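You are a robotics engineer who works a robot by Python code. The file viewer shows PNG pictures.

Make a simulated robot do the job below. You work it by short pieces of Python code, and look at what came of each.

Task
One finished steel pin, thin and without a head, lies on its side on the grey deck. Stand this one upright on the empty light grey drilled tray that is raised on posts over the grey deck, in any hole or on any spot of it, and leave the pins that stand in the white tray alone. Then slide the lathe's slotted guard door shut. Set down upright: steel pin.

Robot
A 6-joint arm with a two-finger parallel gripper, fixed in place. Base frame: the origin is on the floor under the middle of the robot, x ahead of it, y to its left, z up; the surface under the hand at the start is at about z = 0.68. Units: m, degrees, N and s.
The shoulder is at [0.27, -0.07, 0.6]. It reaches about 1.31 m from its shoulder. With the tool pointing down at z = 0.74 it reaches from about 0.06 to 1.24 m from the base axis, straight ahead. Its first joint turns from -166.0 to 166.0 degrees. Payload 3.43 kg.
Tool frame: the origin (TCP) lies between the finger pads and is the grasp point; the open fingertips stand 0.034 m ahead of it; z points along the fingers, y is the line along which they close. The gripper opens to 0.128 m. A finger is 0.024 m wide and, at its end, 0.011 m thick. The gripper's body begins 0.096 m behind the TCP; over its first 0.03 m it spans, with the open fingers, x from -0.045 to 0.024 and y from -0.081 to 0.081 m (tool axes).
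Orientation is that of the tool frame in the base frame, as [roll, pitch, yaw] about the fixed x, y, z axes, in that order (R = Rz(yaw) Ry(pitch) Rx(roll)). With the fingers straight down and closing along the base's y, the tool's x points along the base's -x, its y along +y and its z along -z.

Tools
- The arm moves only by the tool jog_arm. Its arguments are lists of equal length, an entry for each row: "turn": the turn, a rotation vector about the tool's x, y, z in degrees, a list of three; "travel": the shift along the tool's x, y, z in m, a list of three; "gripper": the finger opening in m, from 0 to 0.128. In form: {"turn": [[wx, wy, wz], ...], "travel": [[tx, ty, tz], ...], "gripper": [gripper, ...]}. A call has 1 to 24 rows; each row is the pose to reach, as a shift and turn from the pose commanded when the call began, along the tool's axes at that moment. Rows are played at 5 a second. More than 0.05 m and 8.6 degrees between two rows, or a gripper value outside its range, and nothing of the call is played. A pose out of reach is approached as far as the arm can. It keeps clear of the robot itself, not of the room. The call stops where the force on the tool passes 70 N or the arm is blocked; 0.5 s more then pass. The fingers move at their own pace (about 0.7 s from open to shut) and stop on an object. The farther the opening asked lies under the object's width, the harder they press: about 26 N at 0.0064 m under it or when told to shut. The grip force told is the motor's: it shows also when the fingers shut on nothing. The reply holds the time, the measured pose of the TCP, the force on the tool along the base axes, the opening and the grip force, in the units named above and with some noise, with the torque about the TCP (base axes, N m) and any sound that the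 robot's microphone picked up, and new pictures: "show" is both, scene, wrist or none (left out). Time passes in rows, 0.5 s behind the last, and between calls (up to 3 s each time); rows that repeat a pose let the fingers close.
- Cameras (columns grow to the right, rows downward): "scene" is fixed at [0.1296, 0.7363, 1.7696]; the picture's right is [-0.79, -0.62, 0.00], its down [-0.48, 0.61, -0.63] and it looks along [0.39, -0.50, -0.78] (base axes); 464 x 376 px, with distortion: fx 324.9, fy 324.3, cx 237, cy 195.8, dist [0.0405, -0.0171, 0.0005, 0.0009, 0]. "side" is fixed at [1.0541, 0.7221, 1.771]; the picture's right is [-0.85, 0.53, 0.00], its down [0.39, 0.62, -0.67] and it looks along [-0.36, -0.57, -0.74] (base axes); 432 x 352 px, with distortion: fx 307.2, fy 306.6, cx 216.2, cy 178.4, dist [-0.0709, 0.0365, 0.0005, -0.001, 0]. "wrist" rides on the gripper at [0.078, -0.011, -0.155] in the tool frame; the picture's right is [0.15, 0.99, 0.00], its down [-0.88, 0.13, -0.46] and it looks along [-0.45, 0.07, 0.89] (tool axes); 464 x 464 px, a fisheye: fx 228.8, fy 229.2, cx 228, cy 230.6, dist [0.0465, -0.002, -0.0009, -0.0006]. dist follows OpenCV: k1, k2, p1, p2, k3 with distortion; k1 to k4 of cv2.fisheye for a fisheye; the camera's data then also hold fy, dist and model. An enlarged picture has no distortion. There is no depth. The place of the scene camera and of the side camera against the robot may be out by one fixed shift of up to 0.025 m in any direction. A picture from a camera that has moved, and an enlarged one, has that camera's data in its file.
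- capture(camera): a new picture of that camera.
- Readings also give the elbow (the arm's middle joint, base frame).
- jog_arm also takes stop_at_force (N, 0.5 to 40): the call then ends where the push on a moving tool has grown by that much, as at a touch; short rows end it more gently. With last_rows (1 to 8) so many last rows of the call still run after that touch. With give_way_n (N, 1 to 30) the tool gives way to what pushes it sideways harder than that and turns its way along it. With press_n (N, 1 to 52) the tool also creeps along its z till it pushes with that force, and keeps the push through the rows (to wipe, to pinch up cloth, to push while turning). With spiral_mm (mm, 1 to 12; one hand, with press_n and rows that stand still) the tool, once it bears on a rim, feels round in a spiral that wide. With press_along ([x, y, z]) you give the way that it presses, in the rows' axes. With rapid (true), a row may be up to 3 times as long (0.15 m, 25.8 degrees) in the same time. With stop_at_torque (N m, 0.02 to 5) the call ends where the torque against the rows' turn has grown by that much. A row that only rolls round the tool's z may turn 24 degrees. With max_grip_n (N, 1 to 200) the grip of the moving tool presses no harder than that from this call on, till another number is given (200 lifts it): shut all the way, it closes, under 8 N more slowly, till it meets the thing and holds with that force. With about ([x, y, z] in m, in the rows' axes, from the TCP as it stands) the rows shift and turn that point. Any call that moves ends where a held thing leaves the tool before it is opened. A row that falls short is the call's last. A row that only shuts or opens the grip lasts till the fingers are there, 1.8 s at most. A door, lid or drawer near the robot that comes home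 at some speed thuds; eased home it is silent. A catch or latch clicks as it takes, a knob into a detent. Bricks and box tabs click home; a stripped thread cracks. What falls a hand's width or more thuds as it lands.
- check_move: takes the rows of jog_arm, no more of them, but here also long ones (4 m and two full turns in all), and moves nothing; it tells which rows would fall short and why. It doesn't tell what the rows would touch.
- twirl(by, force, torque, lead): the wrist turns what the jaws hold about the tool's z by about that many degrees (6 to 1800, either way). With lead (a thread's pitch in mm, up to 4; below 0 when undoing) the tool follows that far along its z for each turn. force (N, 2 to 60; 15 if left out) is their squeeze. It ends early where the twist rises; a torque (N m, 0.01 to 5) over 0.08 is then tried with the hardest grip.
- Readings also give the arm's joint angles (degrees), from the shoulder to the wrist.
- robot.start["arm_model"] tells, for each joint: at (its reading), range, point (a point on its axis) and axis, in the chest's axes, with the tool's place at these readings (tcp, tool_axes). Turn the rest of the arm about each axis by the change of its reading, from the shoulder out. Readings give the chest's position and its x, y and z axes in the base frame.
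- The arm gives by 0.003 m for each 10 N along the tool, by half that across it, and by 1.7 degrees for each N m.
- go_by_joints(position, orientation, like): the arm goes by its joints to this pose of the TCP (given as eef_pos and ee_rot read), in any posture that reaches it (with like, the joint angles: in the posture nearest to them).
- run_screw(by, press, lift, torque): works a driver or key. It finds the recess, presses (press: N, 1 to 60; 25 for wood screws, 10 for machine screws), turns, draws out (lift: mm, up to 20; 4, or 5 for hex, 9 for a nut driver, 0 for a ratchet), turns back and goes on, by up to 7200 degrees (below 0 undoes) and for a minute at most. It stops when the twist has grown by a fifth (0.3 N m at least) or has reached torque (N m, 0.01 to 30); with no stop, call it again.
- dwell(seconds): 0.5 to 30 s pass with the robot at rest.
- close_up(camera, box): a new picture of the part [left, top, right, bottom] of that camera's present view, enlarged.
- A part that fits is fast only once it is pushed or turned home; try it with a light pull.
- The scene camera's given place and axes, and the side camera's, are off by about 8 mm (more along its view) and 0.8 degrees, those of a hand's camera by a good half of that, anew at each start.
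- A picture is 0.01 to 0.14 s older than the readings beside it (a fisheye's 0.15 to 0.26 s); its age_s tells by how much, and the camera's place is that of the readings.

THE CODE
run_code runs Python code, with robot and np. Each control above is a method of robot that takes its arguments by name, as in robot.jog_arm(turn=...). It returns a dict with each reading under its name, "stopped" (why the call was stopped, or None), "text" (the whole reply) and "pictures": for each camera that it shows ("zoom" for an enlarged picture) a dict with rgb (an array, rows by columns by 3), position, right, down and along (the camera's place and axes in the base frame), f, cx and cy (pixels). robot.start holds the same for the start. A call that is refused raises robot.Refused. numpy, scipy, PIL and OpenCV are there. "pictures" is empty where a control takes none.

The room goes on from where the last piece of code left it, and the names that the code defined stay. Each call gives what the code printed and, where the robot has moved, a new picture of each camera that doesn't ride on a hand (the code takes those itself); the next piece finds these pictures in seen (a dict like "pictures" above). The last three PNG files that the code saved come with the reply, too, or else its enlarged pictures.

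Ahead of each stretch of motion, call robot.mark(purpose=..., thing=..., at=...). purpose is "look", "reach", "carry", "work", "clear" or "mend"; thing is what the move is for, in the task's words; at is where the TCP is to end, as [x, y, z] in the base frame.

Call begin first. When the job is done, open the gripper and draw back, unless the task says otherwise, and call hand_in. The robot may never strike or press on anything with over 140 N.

Request:
begin()

```text
The code runs in /workdir/runs/start0.
t: 0.0
eef_pos: [0.4008, 0.4694, 1.1176]
ee_rot: [179.9, 0.0, -180.0]
force: [0.1, 0.6, 0.8]
moment: [0.0, 0.02, 0.04]
grip_width: 0.128
grasp_force: 0.0
joint angles: [-76.5, 6.4, 0.0, 64.0, -0.1, 109.6, 76.5]
elbow: [0.2947, 0.036, 1.1661]
chest position: [0.2702, 0.0007, 0.5985]
chest axes: [[1.0, 0.0002, -0.0012], [-0.0002, 1.0, -0.0006], [0.0012, 0.0006, 1.0]]
at 0 s; pictures: scene, side
```

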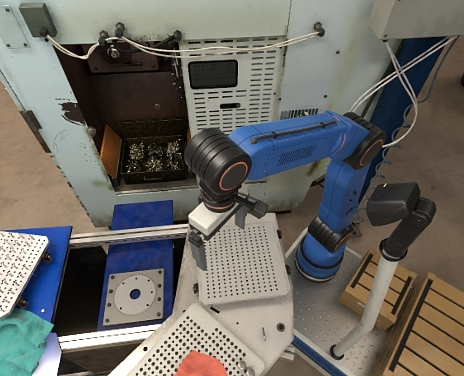

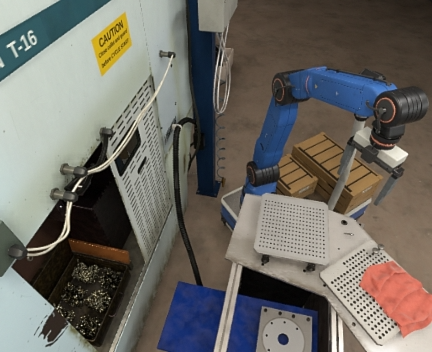

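```python
print(robot.start.keys())
print(robot.start['arm_model'])
for k,v in robot.start['pictures'].items():
    print(k, {a:(b if a!='rgb' else b.shape) for a,b in v.items()})
from PIL import Image
def save(p,name,s=1):
    im=Image.fromarray(np.asarray(p['rgb']).astype(np.uint8))
    if s!=1: im=im.resize((int(im.width*s),int(im.height*s)),Image.LANCZOS)
    im.save(name)
r=robot.capture(camera='wrist'); print(r['text']); w0=r['pictures']['wrist']
print({a:(b if a!='rgb' else b.shape) for a,b in w0.items()})
save(robot.start['pictures']['scene'],'a.png',2.5);save(robot.start['pictures']['side'],'b.png',2.5);save(w0,'c.png',2)
```

```text
dict_keys(['stopped', 'text', 't', 'eef_pos', 'ee_rot', 'force', 'moment', 'grip_width', 'grasp_force', 'joint angles', 'elbow', 'chest position', 'chest axes', 'pictures', 'arm_model'])
{'at': [-76.53, 6.35, 0.0, 63.97, -0.1, 109.56, 76.48], 'range': [[-164.0, 164.0], [-84.0, 118.0], [0.0, 0.0], [2.0, 147.0], [-164.0, 164.0], [-115.0, 115.0], [-172.0, 172.0]], 'point': [[-0.0005, -0.0703, -0.1635], [-0.0007, -0.0704, 0.0015], [0.0035, -0.052, 0.1722], [0.0237, 0.0342, 0.5655], [0.0543, 0.1624, 0.6604], [0.1269, 0.4659, 0.7724], [0.1271, 0.4661, 0.7024]], 'axis': [[0.0012, 0.0006, -1.0], [-0.9725, 0.233, -0.001], [0.0, 0.0, 0.0], [-0.9725, 0.233, -0.001], [0.2189, 0.9155, 0.3375], [-0.9723, 0.2335, -0.0026], [0.0033, 0.0023, -1.0]], 'slides': [False, False, False, False, False, False, False], 'tcp': [0.1277, 0.4665, 0.5214], 'tool_axes': [[-1.0, -0.0003, -0.0033], [-0.0003, 1.0, 0.0023], [0.0033, 0.0023, -1.0]]}
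scene {'position': array([0.1296, 0.7363, 1.7696]), 'right': array([-0.7881, -0.6155,  0.    ]), 'down': array([-0.4784,  0.6126, -0.6291]), 'along': array([ 0.3872, -0.4958, -0.7773]), 'f': 324.9, 'cx': 237.0, 'cy': 195.8, 'fy': 324.3, 'dist': array([ 0.0405, -0.0171,  0.0005,  0.0009,  0.    ]), 'model': 'radial', 'age_s': 0.049, 'rgb': (376, 464, 3)}
wrist {'position': array([0.3219, 0.4551, 1.2705]), 'right': array([-1.452e-01,  9.895e-01,  6.000e-04]), 'down': array([0.8804, 0.1289, 0.4564]), 'along': array([ 0.4514,  0.0668, -0.8898]), 'f': 228.8, 'cx': 228.0, 'cy': 230.6, 'fy': 229.2, 'dist': array([ 0.0465, -0.002 , -0.0009, -0.0006]), 'model': 'fisheye', 'age_s': 0.178, 'rgb': (464, 464, 3)}
side {'position': array([1.0541, 0.7221, 1.771 ]), 'right': array([-0.8463,  0.5327,  0.    ]), 'down': array([ 0.3934,  0.625 , -0.6742]), 'along': array([-0.3591, -0.5706, -0.7385]), 'f': 307.2, 'cx': 216.2, 'cy': 178.4, 'fy': 306.6, 'dist': array([-0.0709,  0.0365,  0.0005, -0.001 ,  0.    ]), 'model': 'radial', 'age_s': 0.094, 'rgb': (352, 432, 3)}
taken
{'position': array([0.3219, 0.4551, 1.2705]), 'right': array([-1.452e-01,  9.895e-01,  6.000e-04]), 'down': array([0.8804, 0.1289, 0.4564]), 'along': array([ 0.4514,  0.0668, -0.8898]), 'f': 228.8, 'cx': 228.0, 'cy': 230.6, 'fy': 229.2, 'dist': array([ 0.0465, -0.002 , -0.0009, -0.0006]), 'model': 'fisheye', 'age_s': 0.178, 'rgb': (464, 464, 3)}
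at 0 s; pictures: a.png, b.png, c.png
```

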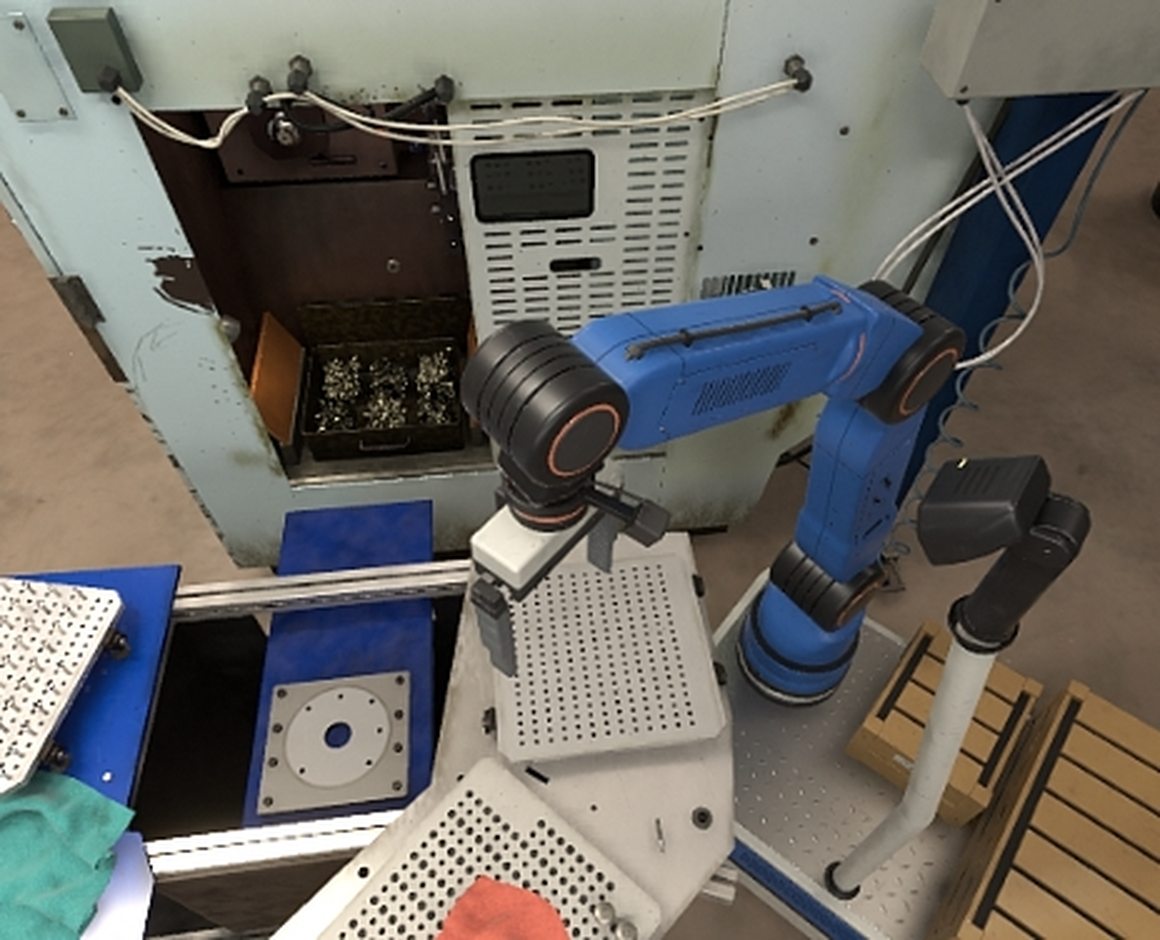

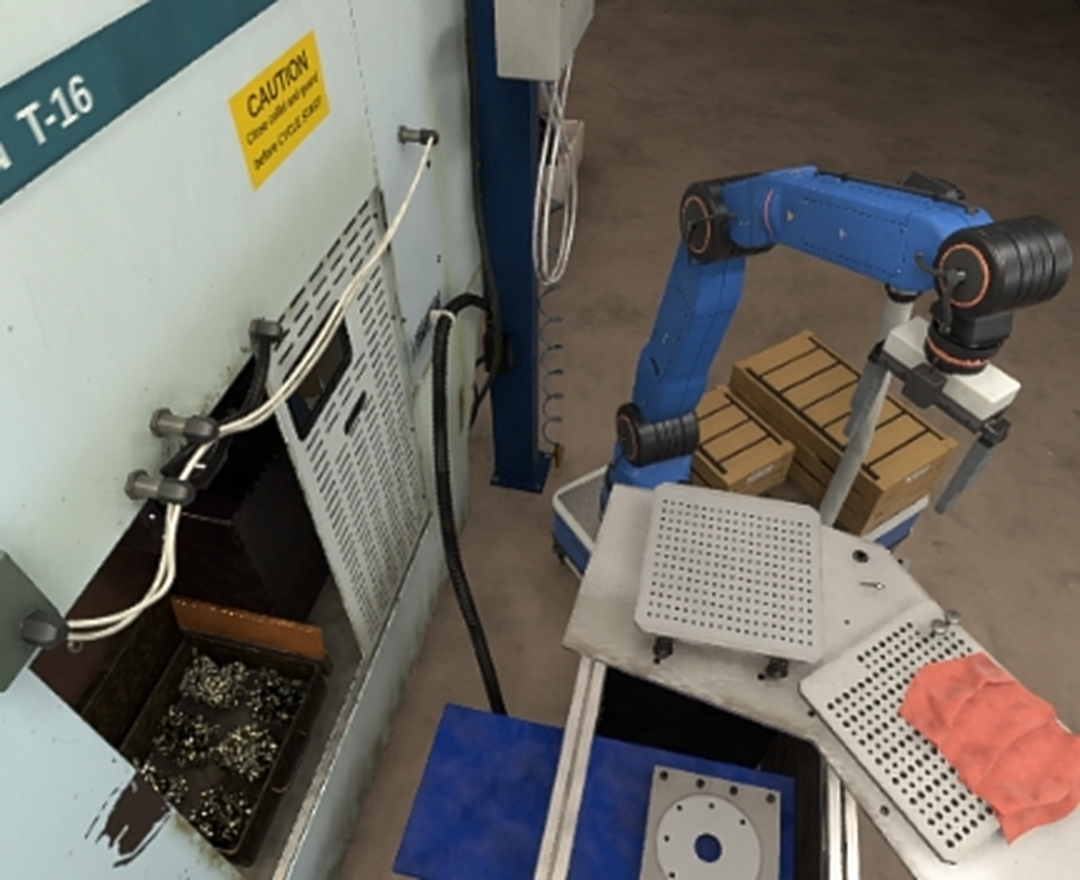

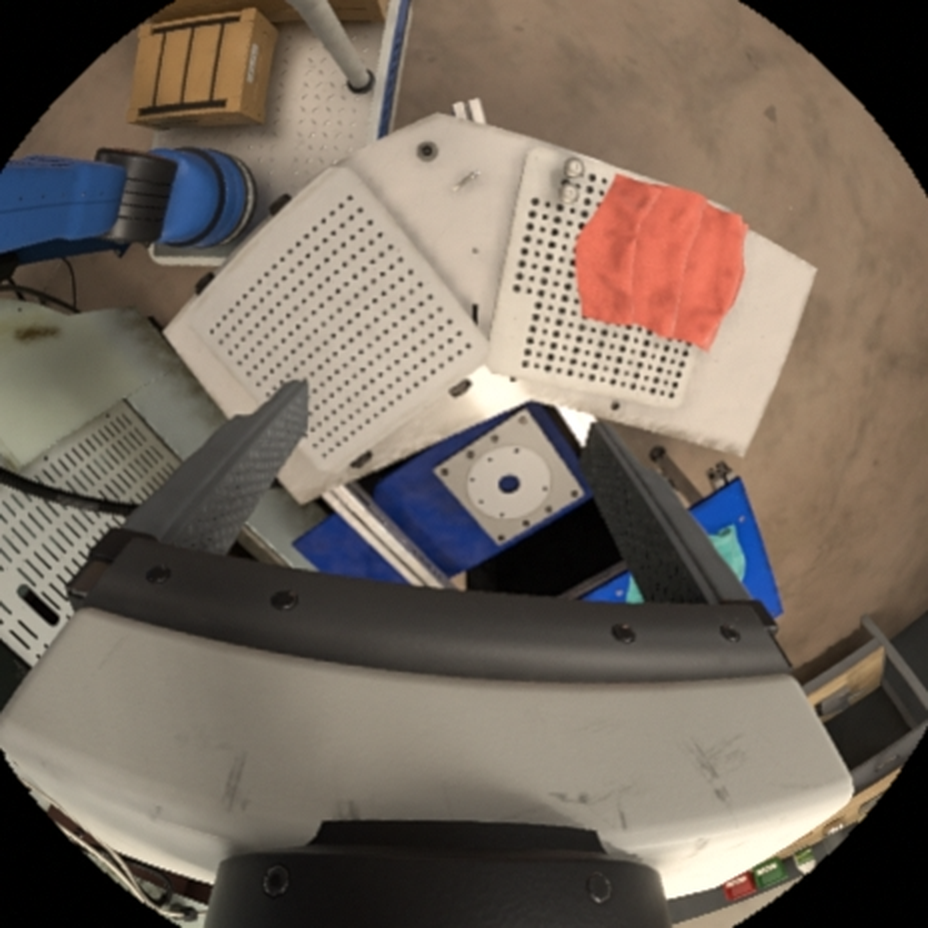

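```python
def cu(cam,box,name=None,s=1):
    r=robot.close_up(camera=cam,box=box); p=r['pictures']['zoom']
    if name: save(p,name,s)
    return p
z1=cu('scene',[235,305,295,365],'a.png',2)
z2=cu('side',[320,205,380,265],'b.png',2)
z3=cu('wrist',[195,55,270,130],'c.png',2)
for p in (z1,z2,z3): print({a:(b if a!='rgb' else b.shape) for a,b in p.items()})
```

```text
{'position': array([0.1296, 0.7363, 1.7696]), 'right': array([-0.7881, -0.6155,  0.    ]), 'down': array([-0.4784,  0.6126, -0.6291]), 'along': array([ 0.3872, -0.4958, -0.7773]), 'f': 2090.9, 'cx': 53.1, 'cy': -699.6, 'age_s': 0.049, 'rgb': (380, 464, 3)}
{'position': array([1.0541, 0.7221, 1.771 ]), 'right': array([-0.8463,  0.5327,  0.    ]), 'down': array([ 0.3934,  0.625 , -0.6742]), 'along': array([-0.3591, -0.5706, -0.7385]), 'f': 1734.7, 'cx': -553.2, 'cy': -151.7, 'age_s': 0.094, 'rgb': (349, 432, 3)}
{'position': array([0.3219, 0.4551, 1.2705]), 'right': array([-1.452e-01,  9.895e-01,  6.000e-04]), 'down': array([0.8804, 0.1289, 0.4564]), 'along': array([ 0.4514,  0.0668, -0.8898]), 'f': 980.6, 'cx': 207.6, 'cy': 919.7, 'age_s': 0.178, 'rgb': (464, 464, 3)}
at 0 s; pictures: a.png, b.png, c.png
```

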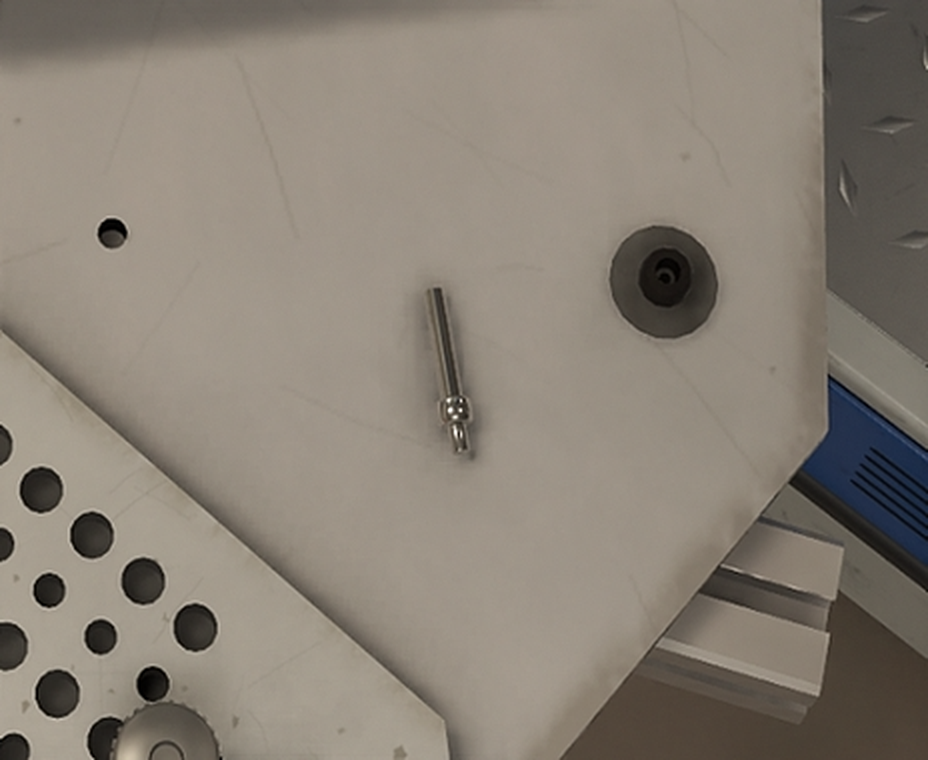

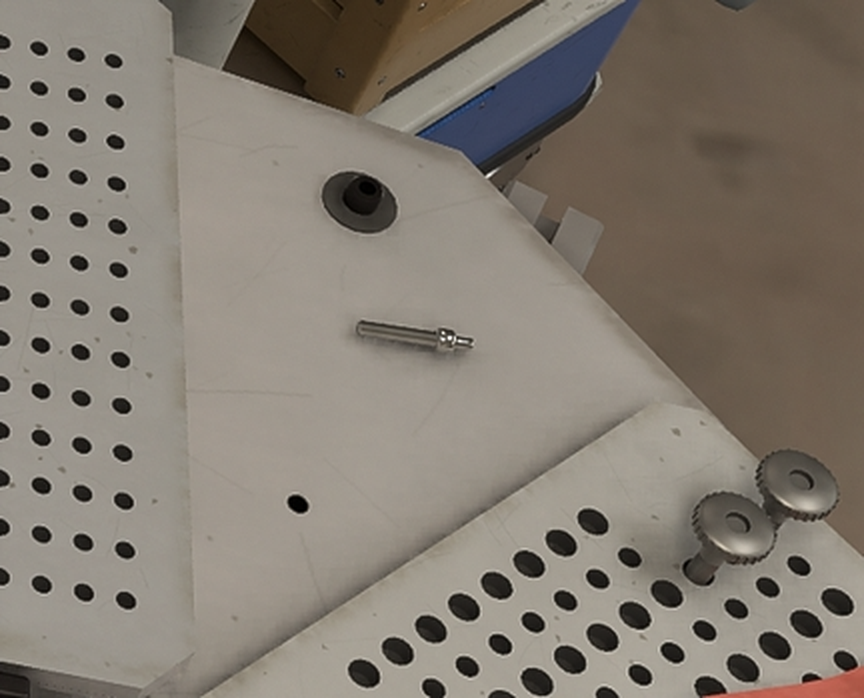

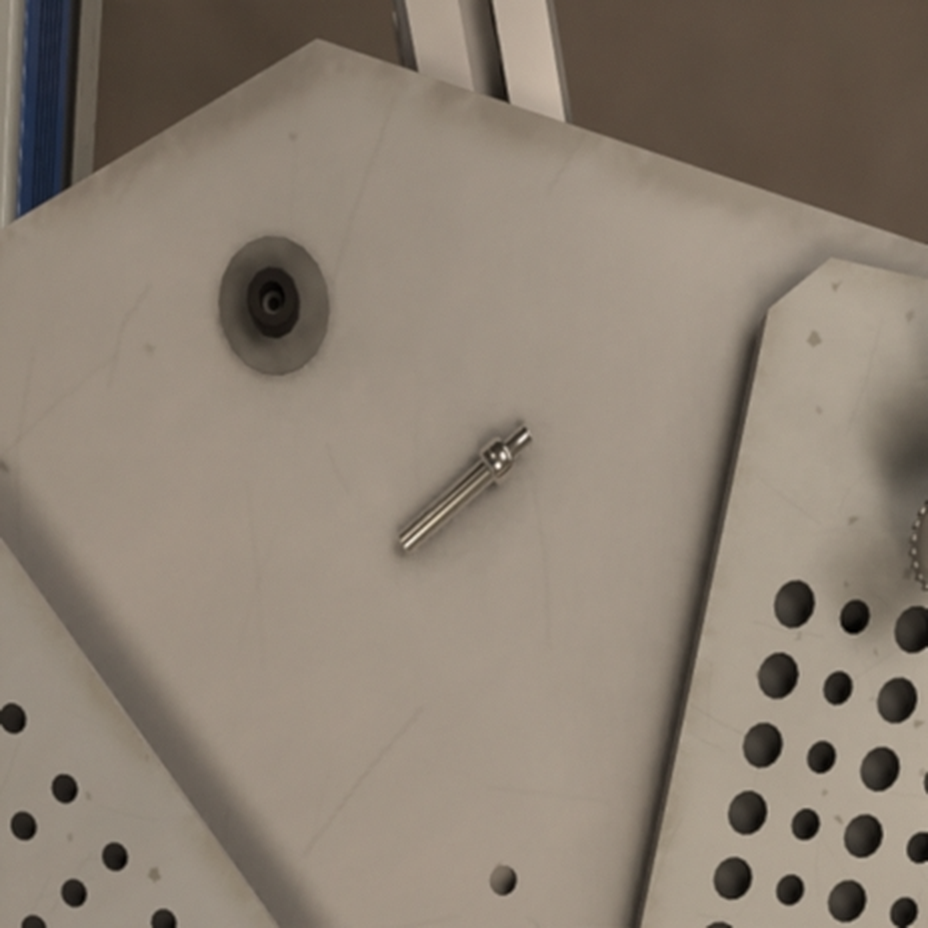

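```python
z4=cu('scene',[0,225,70,295],'a.png',2)
z5=cu('scene',[190,205,305,320],'b.png',2)
z6=cu('side',[240,185,340,285],'c.png',2)
```

```text
at 0 s; pictures: a.png, b.png, c.png
```

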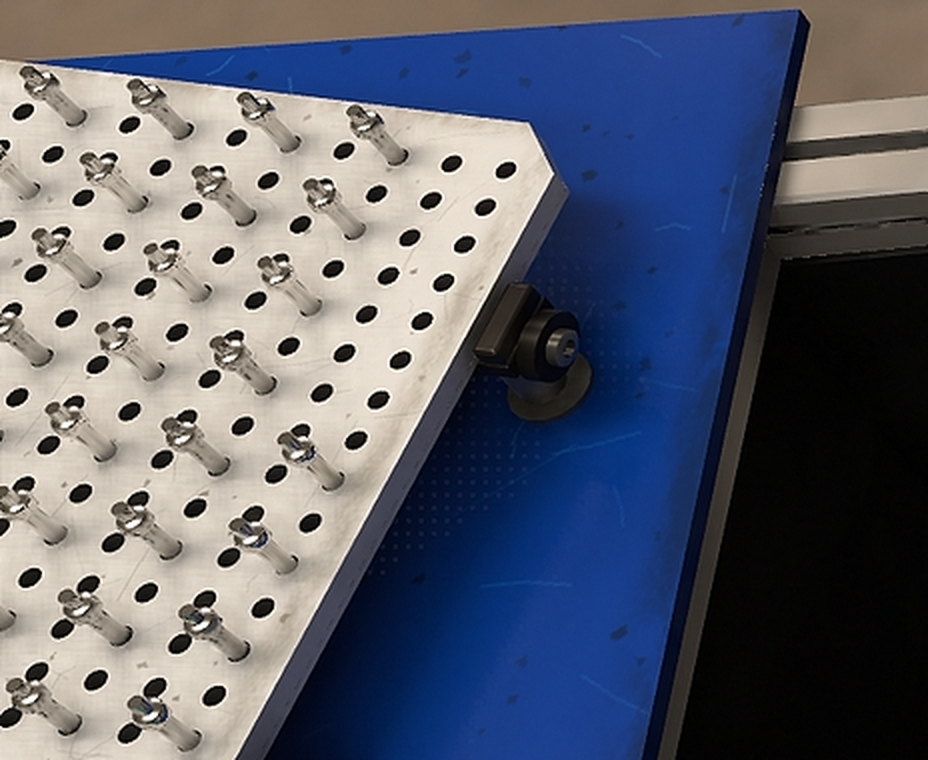

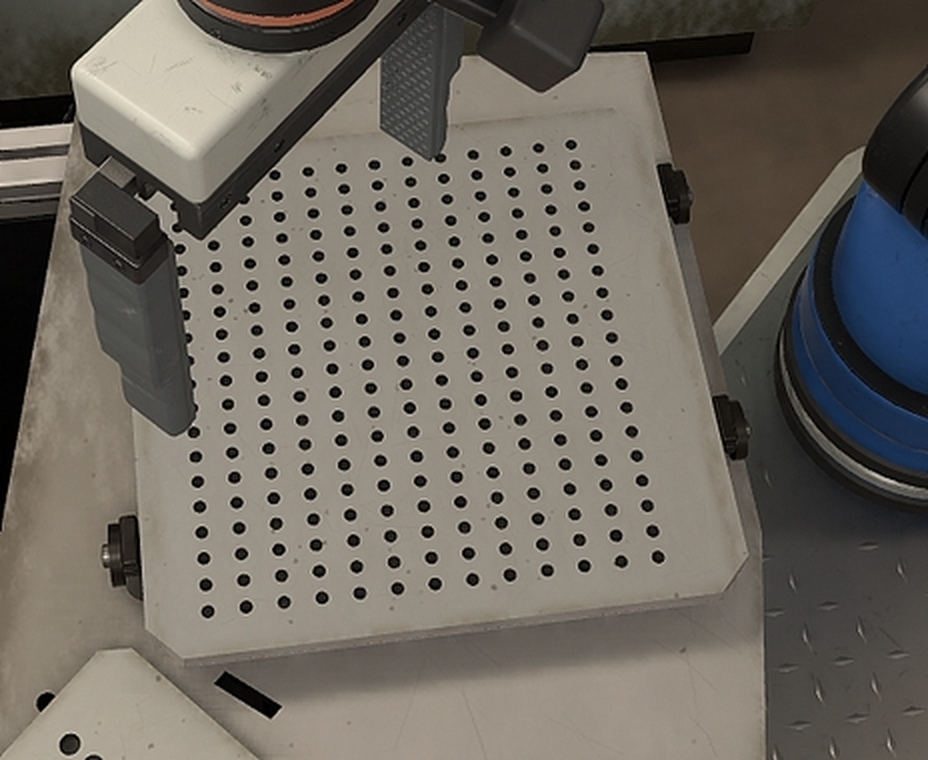

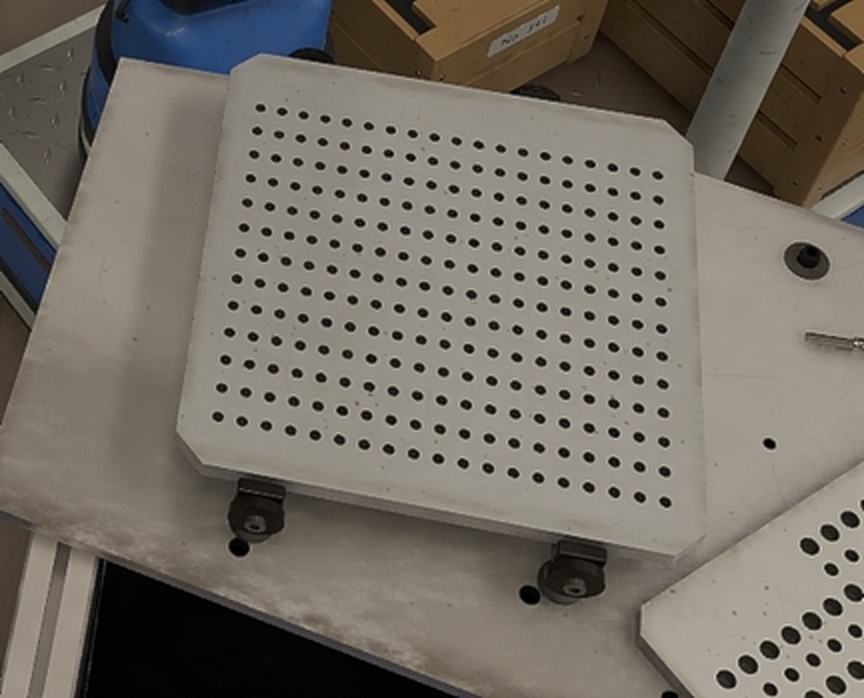

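```python
z7=cu('scene',[165,20,305,160],'a.png',2)
z8=cu('side',[85,65,205,275],'b.png',2)
z9=cu('scene',[30,10,230,210],'c.png',2)
```

```text
at 0 s; pictures: a.png, b.png, c.png
```

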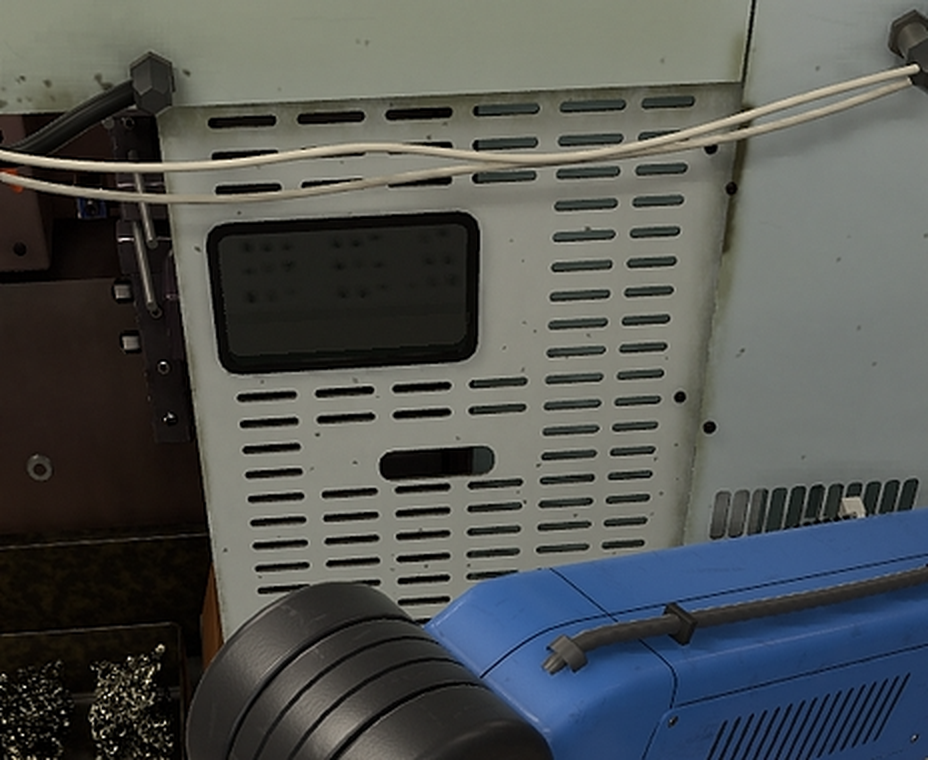

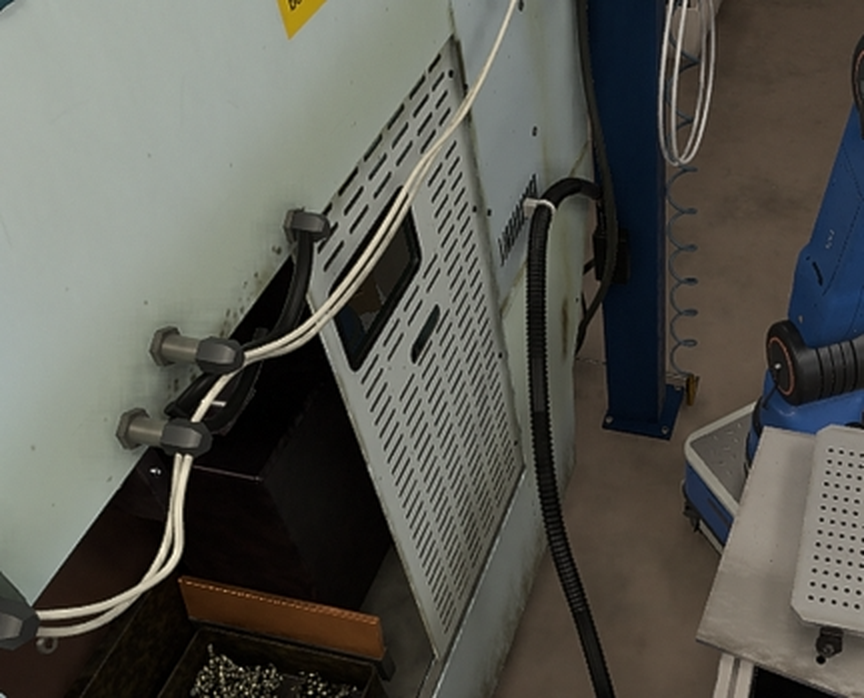

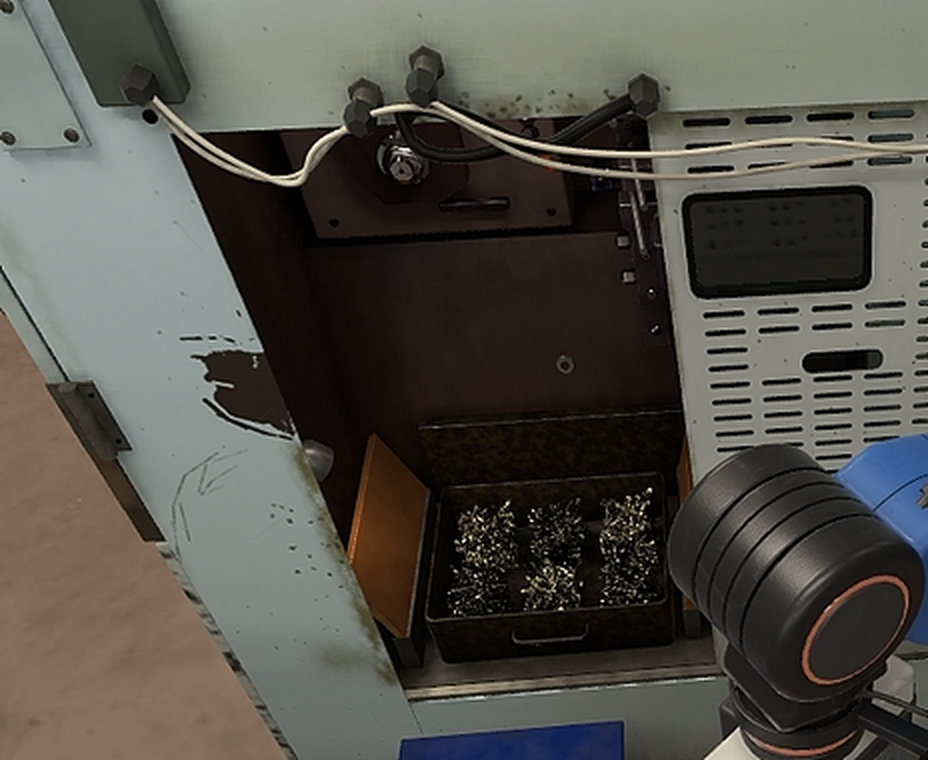

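```python
import cv2
from scipy.spatial.transform import Rotation as Rot
np.set_printoptions(precision=4,suppress=True,linewidth=150)
def ray(p,u,v):
    if 'dist' in p and p.get('model')=='fisheye':
        K=np.array([[p['f'],0,p['cx']],[0,p['fy'],p['cy']],[0,0,1]])
        x,y=cv2.fisheye.undistortPoints(np.array([[[u,v]]],float),K,np.array(p['dist']))[0,0]
    elif 'dist' in p:
        K=np.array([[p['f'],0,p['cx']],[0,p['fy'],p['cy']],[0,0,1]])
        x,y=cv2.undistortPoints(np.array([[[u,v]]],float),K,np.array(p['dist']))[0,0]
    else:
        x,y=(u-p['cx'])/p['f'],(v-p['cy'])/p['f']
    d=x*p['right']+y*p['down']+p['along']
    return np.array(p['position']),d/np.linalg.norm(d)
def tri(rs):
    A=np.zeros((3,3));b=np.zeros(3)
    for o,d in rs:
        M=np.eye(3)-np.outer(d,d);A+=M;b+=M@o
    X=np.linalg.solve(A,b)
    return X,[float(np.linalg.norm(np.cross(X-o,d))) for o,d in rs]
def onz(r,z): o,d=r; return o+d*(z-o[2])/d[2]
def h(p,u,v,s=2): return ray(p,(u+.5)/s-.5,(v+.5)/s-.5)
for nm,a,b,c in [('shank',(434,290),(358,327),(403,545)),('stub',(461,452),(473,344),(527,432)),('hole',(112,233),(297,504),(503,880)),('washer',(664,282),(359,202),(273,305))]:
    rs=[h(z1,*a),h(z2,*b),h(z3,*c)]
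    print(nm,tri(rs),tri(rs[:2]),[onz(r,.68) for r in rs])
z10=cu('wrist',[80,70,255,245],'a.png',2)
```

```text
shank (array([0.2642, 0.4389, 0.7202]), [0.004215199150049713, 0.002432588571758139, 0.005146084457083447]) (array([0.2646, 0.4357, 0.7174]), [0.0019407523974556292, 0.0019407523974556637]) [array([0.2694, 0.423 , 0.68  ]), array([0.237 , 0.4276, 0.68  ]), array([0.258 , 0.4428, 0.68  ])]
stub (array([0.2378, 0.4653, 0.7224]), [0.00347155420672411, 0.0017830493422522533, 0.0036615156956932952]) (array([0.2377, 0.4629, 0.7198]), [0.0017727512459004785, 0.0017727512459005828]) [array([0.2418, 0.4506, 0.68  ]), array([0.2071, 0.4549, 0.68  ]), array([0.2303, 0.4699, 0.68  ])]
hole (array([0.3329, 0.475 , 0.7167]), [0.00419399718285046, 0.002552315403049162, 0.005568181023578057]) (array([0.3351, 0.4729, 0.7159]), [0.0018710249947312646, 0.0018710249947311568]) [array([0.3422, 0.4619, 0.68  ]), array([0.311 , 0.4664, 0.68  ]), array([0.3293, 0.4804, 0.68  ])]
washer (array([0.2221, 0.4026, 0.7183]), [0.004555495440209473, 0.00236145694852327, 0.005616547825664539]) (array([0.2216, 0.3987, 0.715 ]), [0.0018022016980098058, 0.0018022016980098158]) [array([0.2247, 0.3855, 0.68  ]), array([0.1945, 0.3899, 0.68  ]), array([0.2144, 0.4049, 0.68  ])]
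at 0 s; pictures: a.png
```

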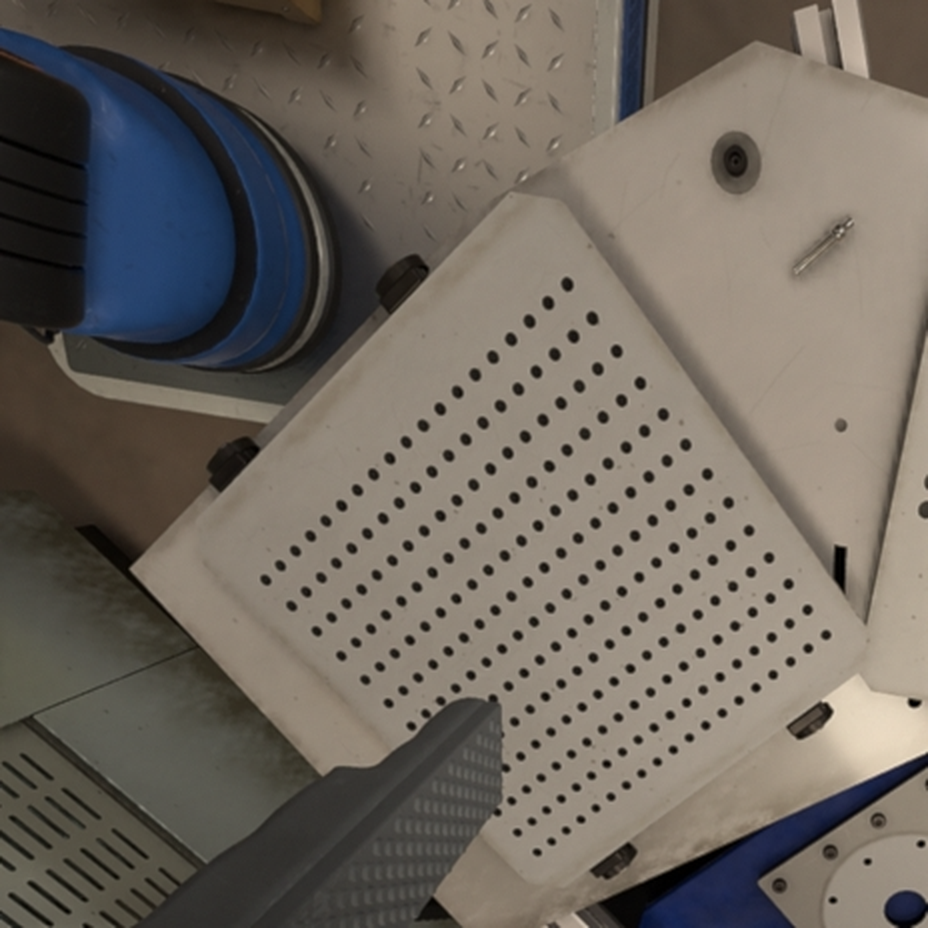

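```python
from scipy import ndimage as ndi
from scipy.optimize import least_squares
def blobs(p,amin=6,amax=200,k=15,thr=0.6):
    g=cv2.cvtColor(np.asarray(p['rgb']).astype(np.uint8),cv2.COLOR_RGB2GRAY).astype(np.float32)
    bg=cv2.morphologyEx(cv2.GaussianBlur(g,(0,0),1),cv2.MORPH_CLOSE,np.ones((k,k),np.uint8))
    m=g<bg*thr
    L,n=ndi.label(m);out=[]
    for i,s in enumerate(ndi.find_objects(L)):
        mm=L[s]==i+1;a=mm.sum()
        if a<amin or a>amax: continue
        M=ndi.binary_dilation(L==i+1,iterations=1)
        w=np.clip(0.9-g/bg,0,0.55)*M
        cy,cx=ndi.center_of_mass(w);out.append((cx,cy,a))
    return np.array(out)
def gridmatch(p,seed,s=2,tol=2.5,**kw):
    B=blobs(p,**kw)
    src=np.array([k for k in seed],float);dst=(np.array([seed[k] for k in seed],float)+.5)/s-.5
    H,_=cv2.findHomography(src,dst)
    G=np.array([(i,j) for i in range(19) for j in range(13)],float)
    for it in range(4):
        P=cv2.perspectiveTransform(G[None],H)[0]
        D=np.linalg.norm(P[:,None]-B[None,:,:2],axis=2);j=D.argmin(1);ok=D.min(1)<(tol if it<3 else tol/3)
        H,_=cv2.findHomography(G[ok],B[j[ok],:2])
    print(ok.sum(),D.min(1)[ok].mean())
    return G[ok],B[j[ok],:2]
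# i: 0..18 from pin-side edge to far edge ; j: 0..12 from robot side
gs=gridmatch(z5,{(0,0):(658,557),(0,12):(208,611),(18,0):(571,145),(18,9):(275,175)})
gd=gridmatch(z6,{(0,0):(658,175),(0,12):(666,502),(18,0):(261,108),(18,12):(218,416)})
gw=gridmatch(z10,{(0,0):(567,284),(0,12):(826,635),(18,0):(265,580),(18,12):(537,852)})
for pair in [((z5,gs),(z6,gd)),((z10,gw),(z6,gd)),((z10,gw),(z5,gs))]:
    (pa,ga),(pb,gb)=pair
    da={tuple(g):u for g,u in zip(*ga)};db={tuple(g):u for g,u in zip(*gb)}
    ks=[k for k in da if k in db]
    X=np.array([tri([ray(pa,*da[k]),ray(pb,*db[k])])[0] for k in ks])
    A=np.c_[np.array(ks),np.ones(len(ks))];c=np.linalg.lstsq(A,X,rcond=None)[0]
    n=np.cross(c[0],c[1]);print(c,np.linalg.norm(c[:2],axis=1),n/np.linalg.norm(n),np.abs(A@c-X).max())
```

```text
234 0.08953117140084717
247 0.05238104849728996
237 0.033255311640133484
[[ 0.0094 -0.0091  0.0003]
 [ 0.0128  0.0129  0.0003]
 [ 0.2911  0.3252  0.7681]] [0.0131 0.0182] [-0.0243  0.0042  0.9997] 0.000466771509120667
[[ 0.0092 -0.0092 -0.0005]
 [ 0.0124  0.0127 -0.0003]
 [ 0.2872  0.3317  0.7636]] [0.013  0.0177] [ 0.0376 -0.0142  0.9992] 0.0014998100485009713
[[ 0.0052 -0.0038  0.0098]
 [ 0.0127  0.0088 -0.0054]
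 [ 0.2912  0.3491  0.8237]] [0.0118 0.0163] [-0.341   0.7991  0.4951] 0.1429215936850523
at 0 s; pictures: none, as the robot has not moved
```

```python
f1=cu('scene',[180,200,260,280],'a.png',2)
f2=cu('side',[325,125,415,215],'b.png',2)
f3=cu('wrist',[90,150,370,330],'c.png',2)
print(robot.dwell.__doc__)
```

```text
None
at 0 s; pictures: a.png, b.png, c.png
```

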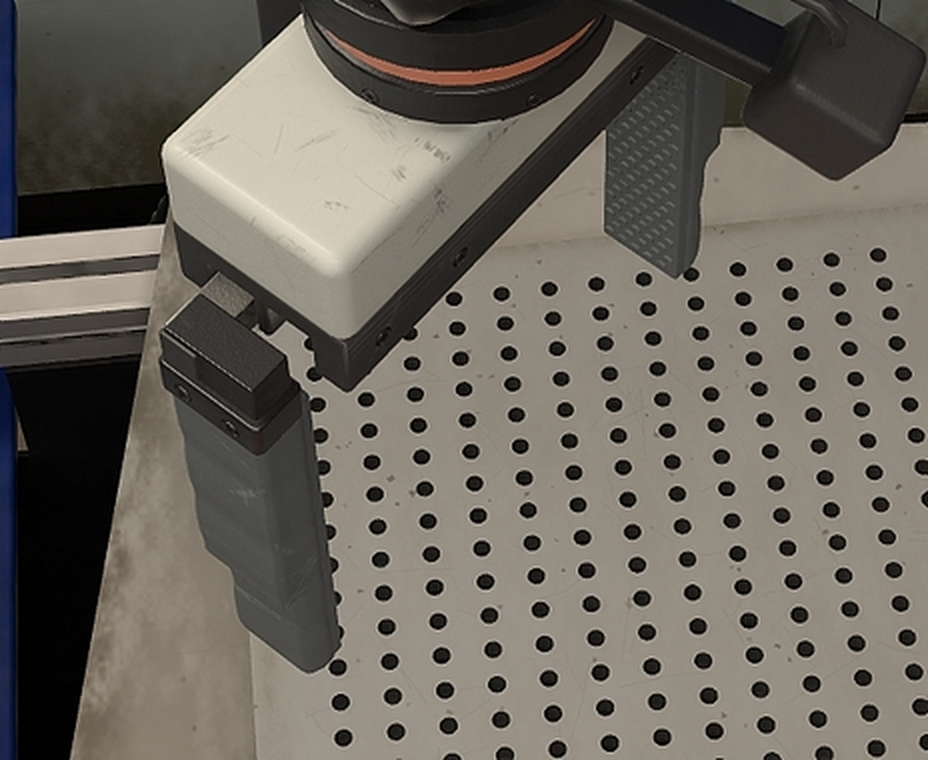

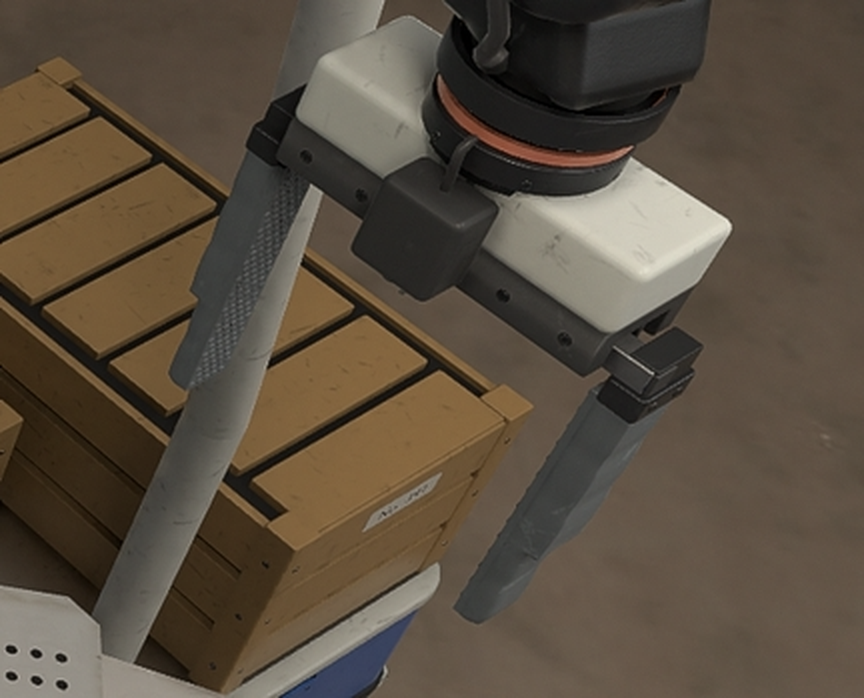

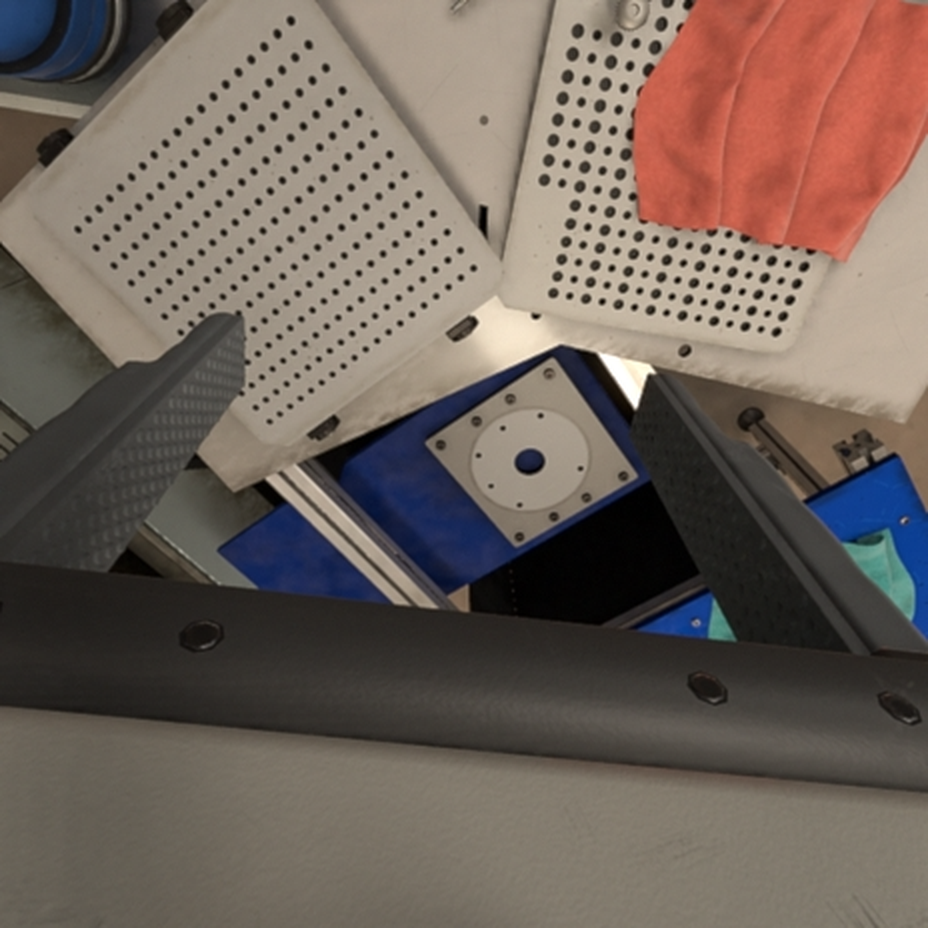

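```python
def proj(p,X):
    X=np.atleast_2d(X)-p['position']
    c=np.c_[X@p['right'],X@p['down'],X@p['along']]
    if p.get('model')=='fisheye':
        r=np.hypot(c[:,0],c[:,1]);t=np.arctan2(r,c[:,2]);k=p['dist']
        td=t*(1+k[0]*t**2+k[1]*t**4+k[2]*t**6+k[3]*t**8)
        return np.c_[p['f']*td*c[:,0]/r+p['cx'],p['fy']*td*c[:,1]/r+p['cy']]
    if 'dist' in p:
        K=np.array([[p['f'],0,p['cx']],[0,p['fy'],p['cy']],[0,0,1]])
        return cv2.projectPoints(c,np.zeros(3),np.zeros(3),K,np.array(p['dist']))[0][:,0]
    return np.c_[p['f']*c[:,0]/c[:,2]+p['cx'],p['f']*c[:,1]/c[:,2]+p['cy']]
for b,t in [((398,156),(357,112)),((333,481),(287,437)),((353,230),(313,186))]:
    B=onz(h(z4,*b),0.768);print(B,tri([(B,np.array([0,0,1.])),h(z4,*t)]))
R0=Rot.from_euler('xyz',robot.start['ee_rot'],degrees=True).as_matrix();P0=np.array(robot.start['eef_pos'])
for sy in(-1,1):
  for sx in (-1,1):
    X=P0+R0@np.array([sx*.012,sy*.064,.034]);print(sx,sy,[proj(p,X)[0]*2+.5 for p in (f1,f2,f3)])
S0=robot.start['pictures']['scene'];D0=robot.start['pictures']['side']
print('mast collar',tri([h(S0,982,625,2.5),h(D0,902,290,2.5)]))
p1=cu('wrist',[220,78,246,104],'a.png',2)
p2=cu('side',[340,225,358,243],'b.png',2)
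p3=cu('scene',[5,230,40,265],'c.png',2)
```

```text
[1.0733 0.6959 0.768 ] (array([1.0733, 0.696 , 0.7951]), [9.074322417047422e-05, 9.074322417040309e-05])
[0.9823 0.7718 0.768 ] (array([0.9823, 0.7716, 0.7965]), [0.00015392682693735163, 0.0001539268269374938])
[1.0592 0.72   0.768 ] (array([1.0592, 0.7198, 0.7947]), [0.00022394233612564246, 0.00022394233612548195])
-1 -1 [array([551.1609, 318.4779]), array([190.3849, 449.343 ]), array([262.4794, 393.5817])]
1 -1 [array([623.6069, 367.1572]), array([232.3887, 425.4271]), array([263.0399, 322.4134])]
-1 1 [array([217.0256, 674.7313]), array([459.0588, 671.1894]), array([647.062, 444.421])]
1 1 [array([291.5219, 732.1405]), array([501.9516, 642.9853]), array([668.2622, 378.9319])]
mast collar (array([0.0794, 0.2059, 1.084 ]), [0.0031856665225425108, 0.003185666522542384])
at 0 s; pictures: a.png, b.png, c.png
```

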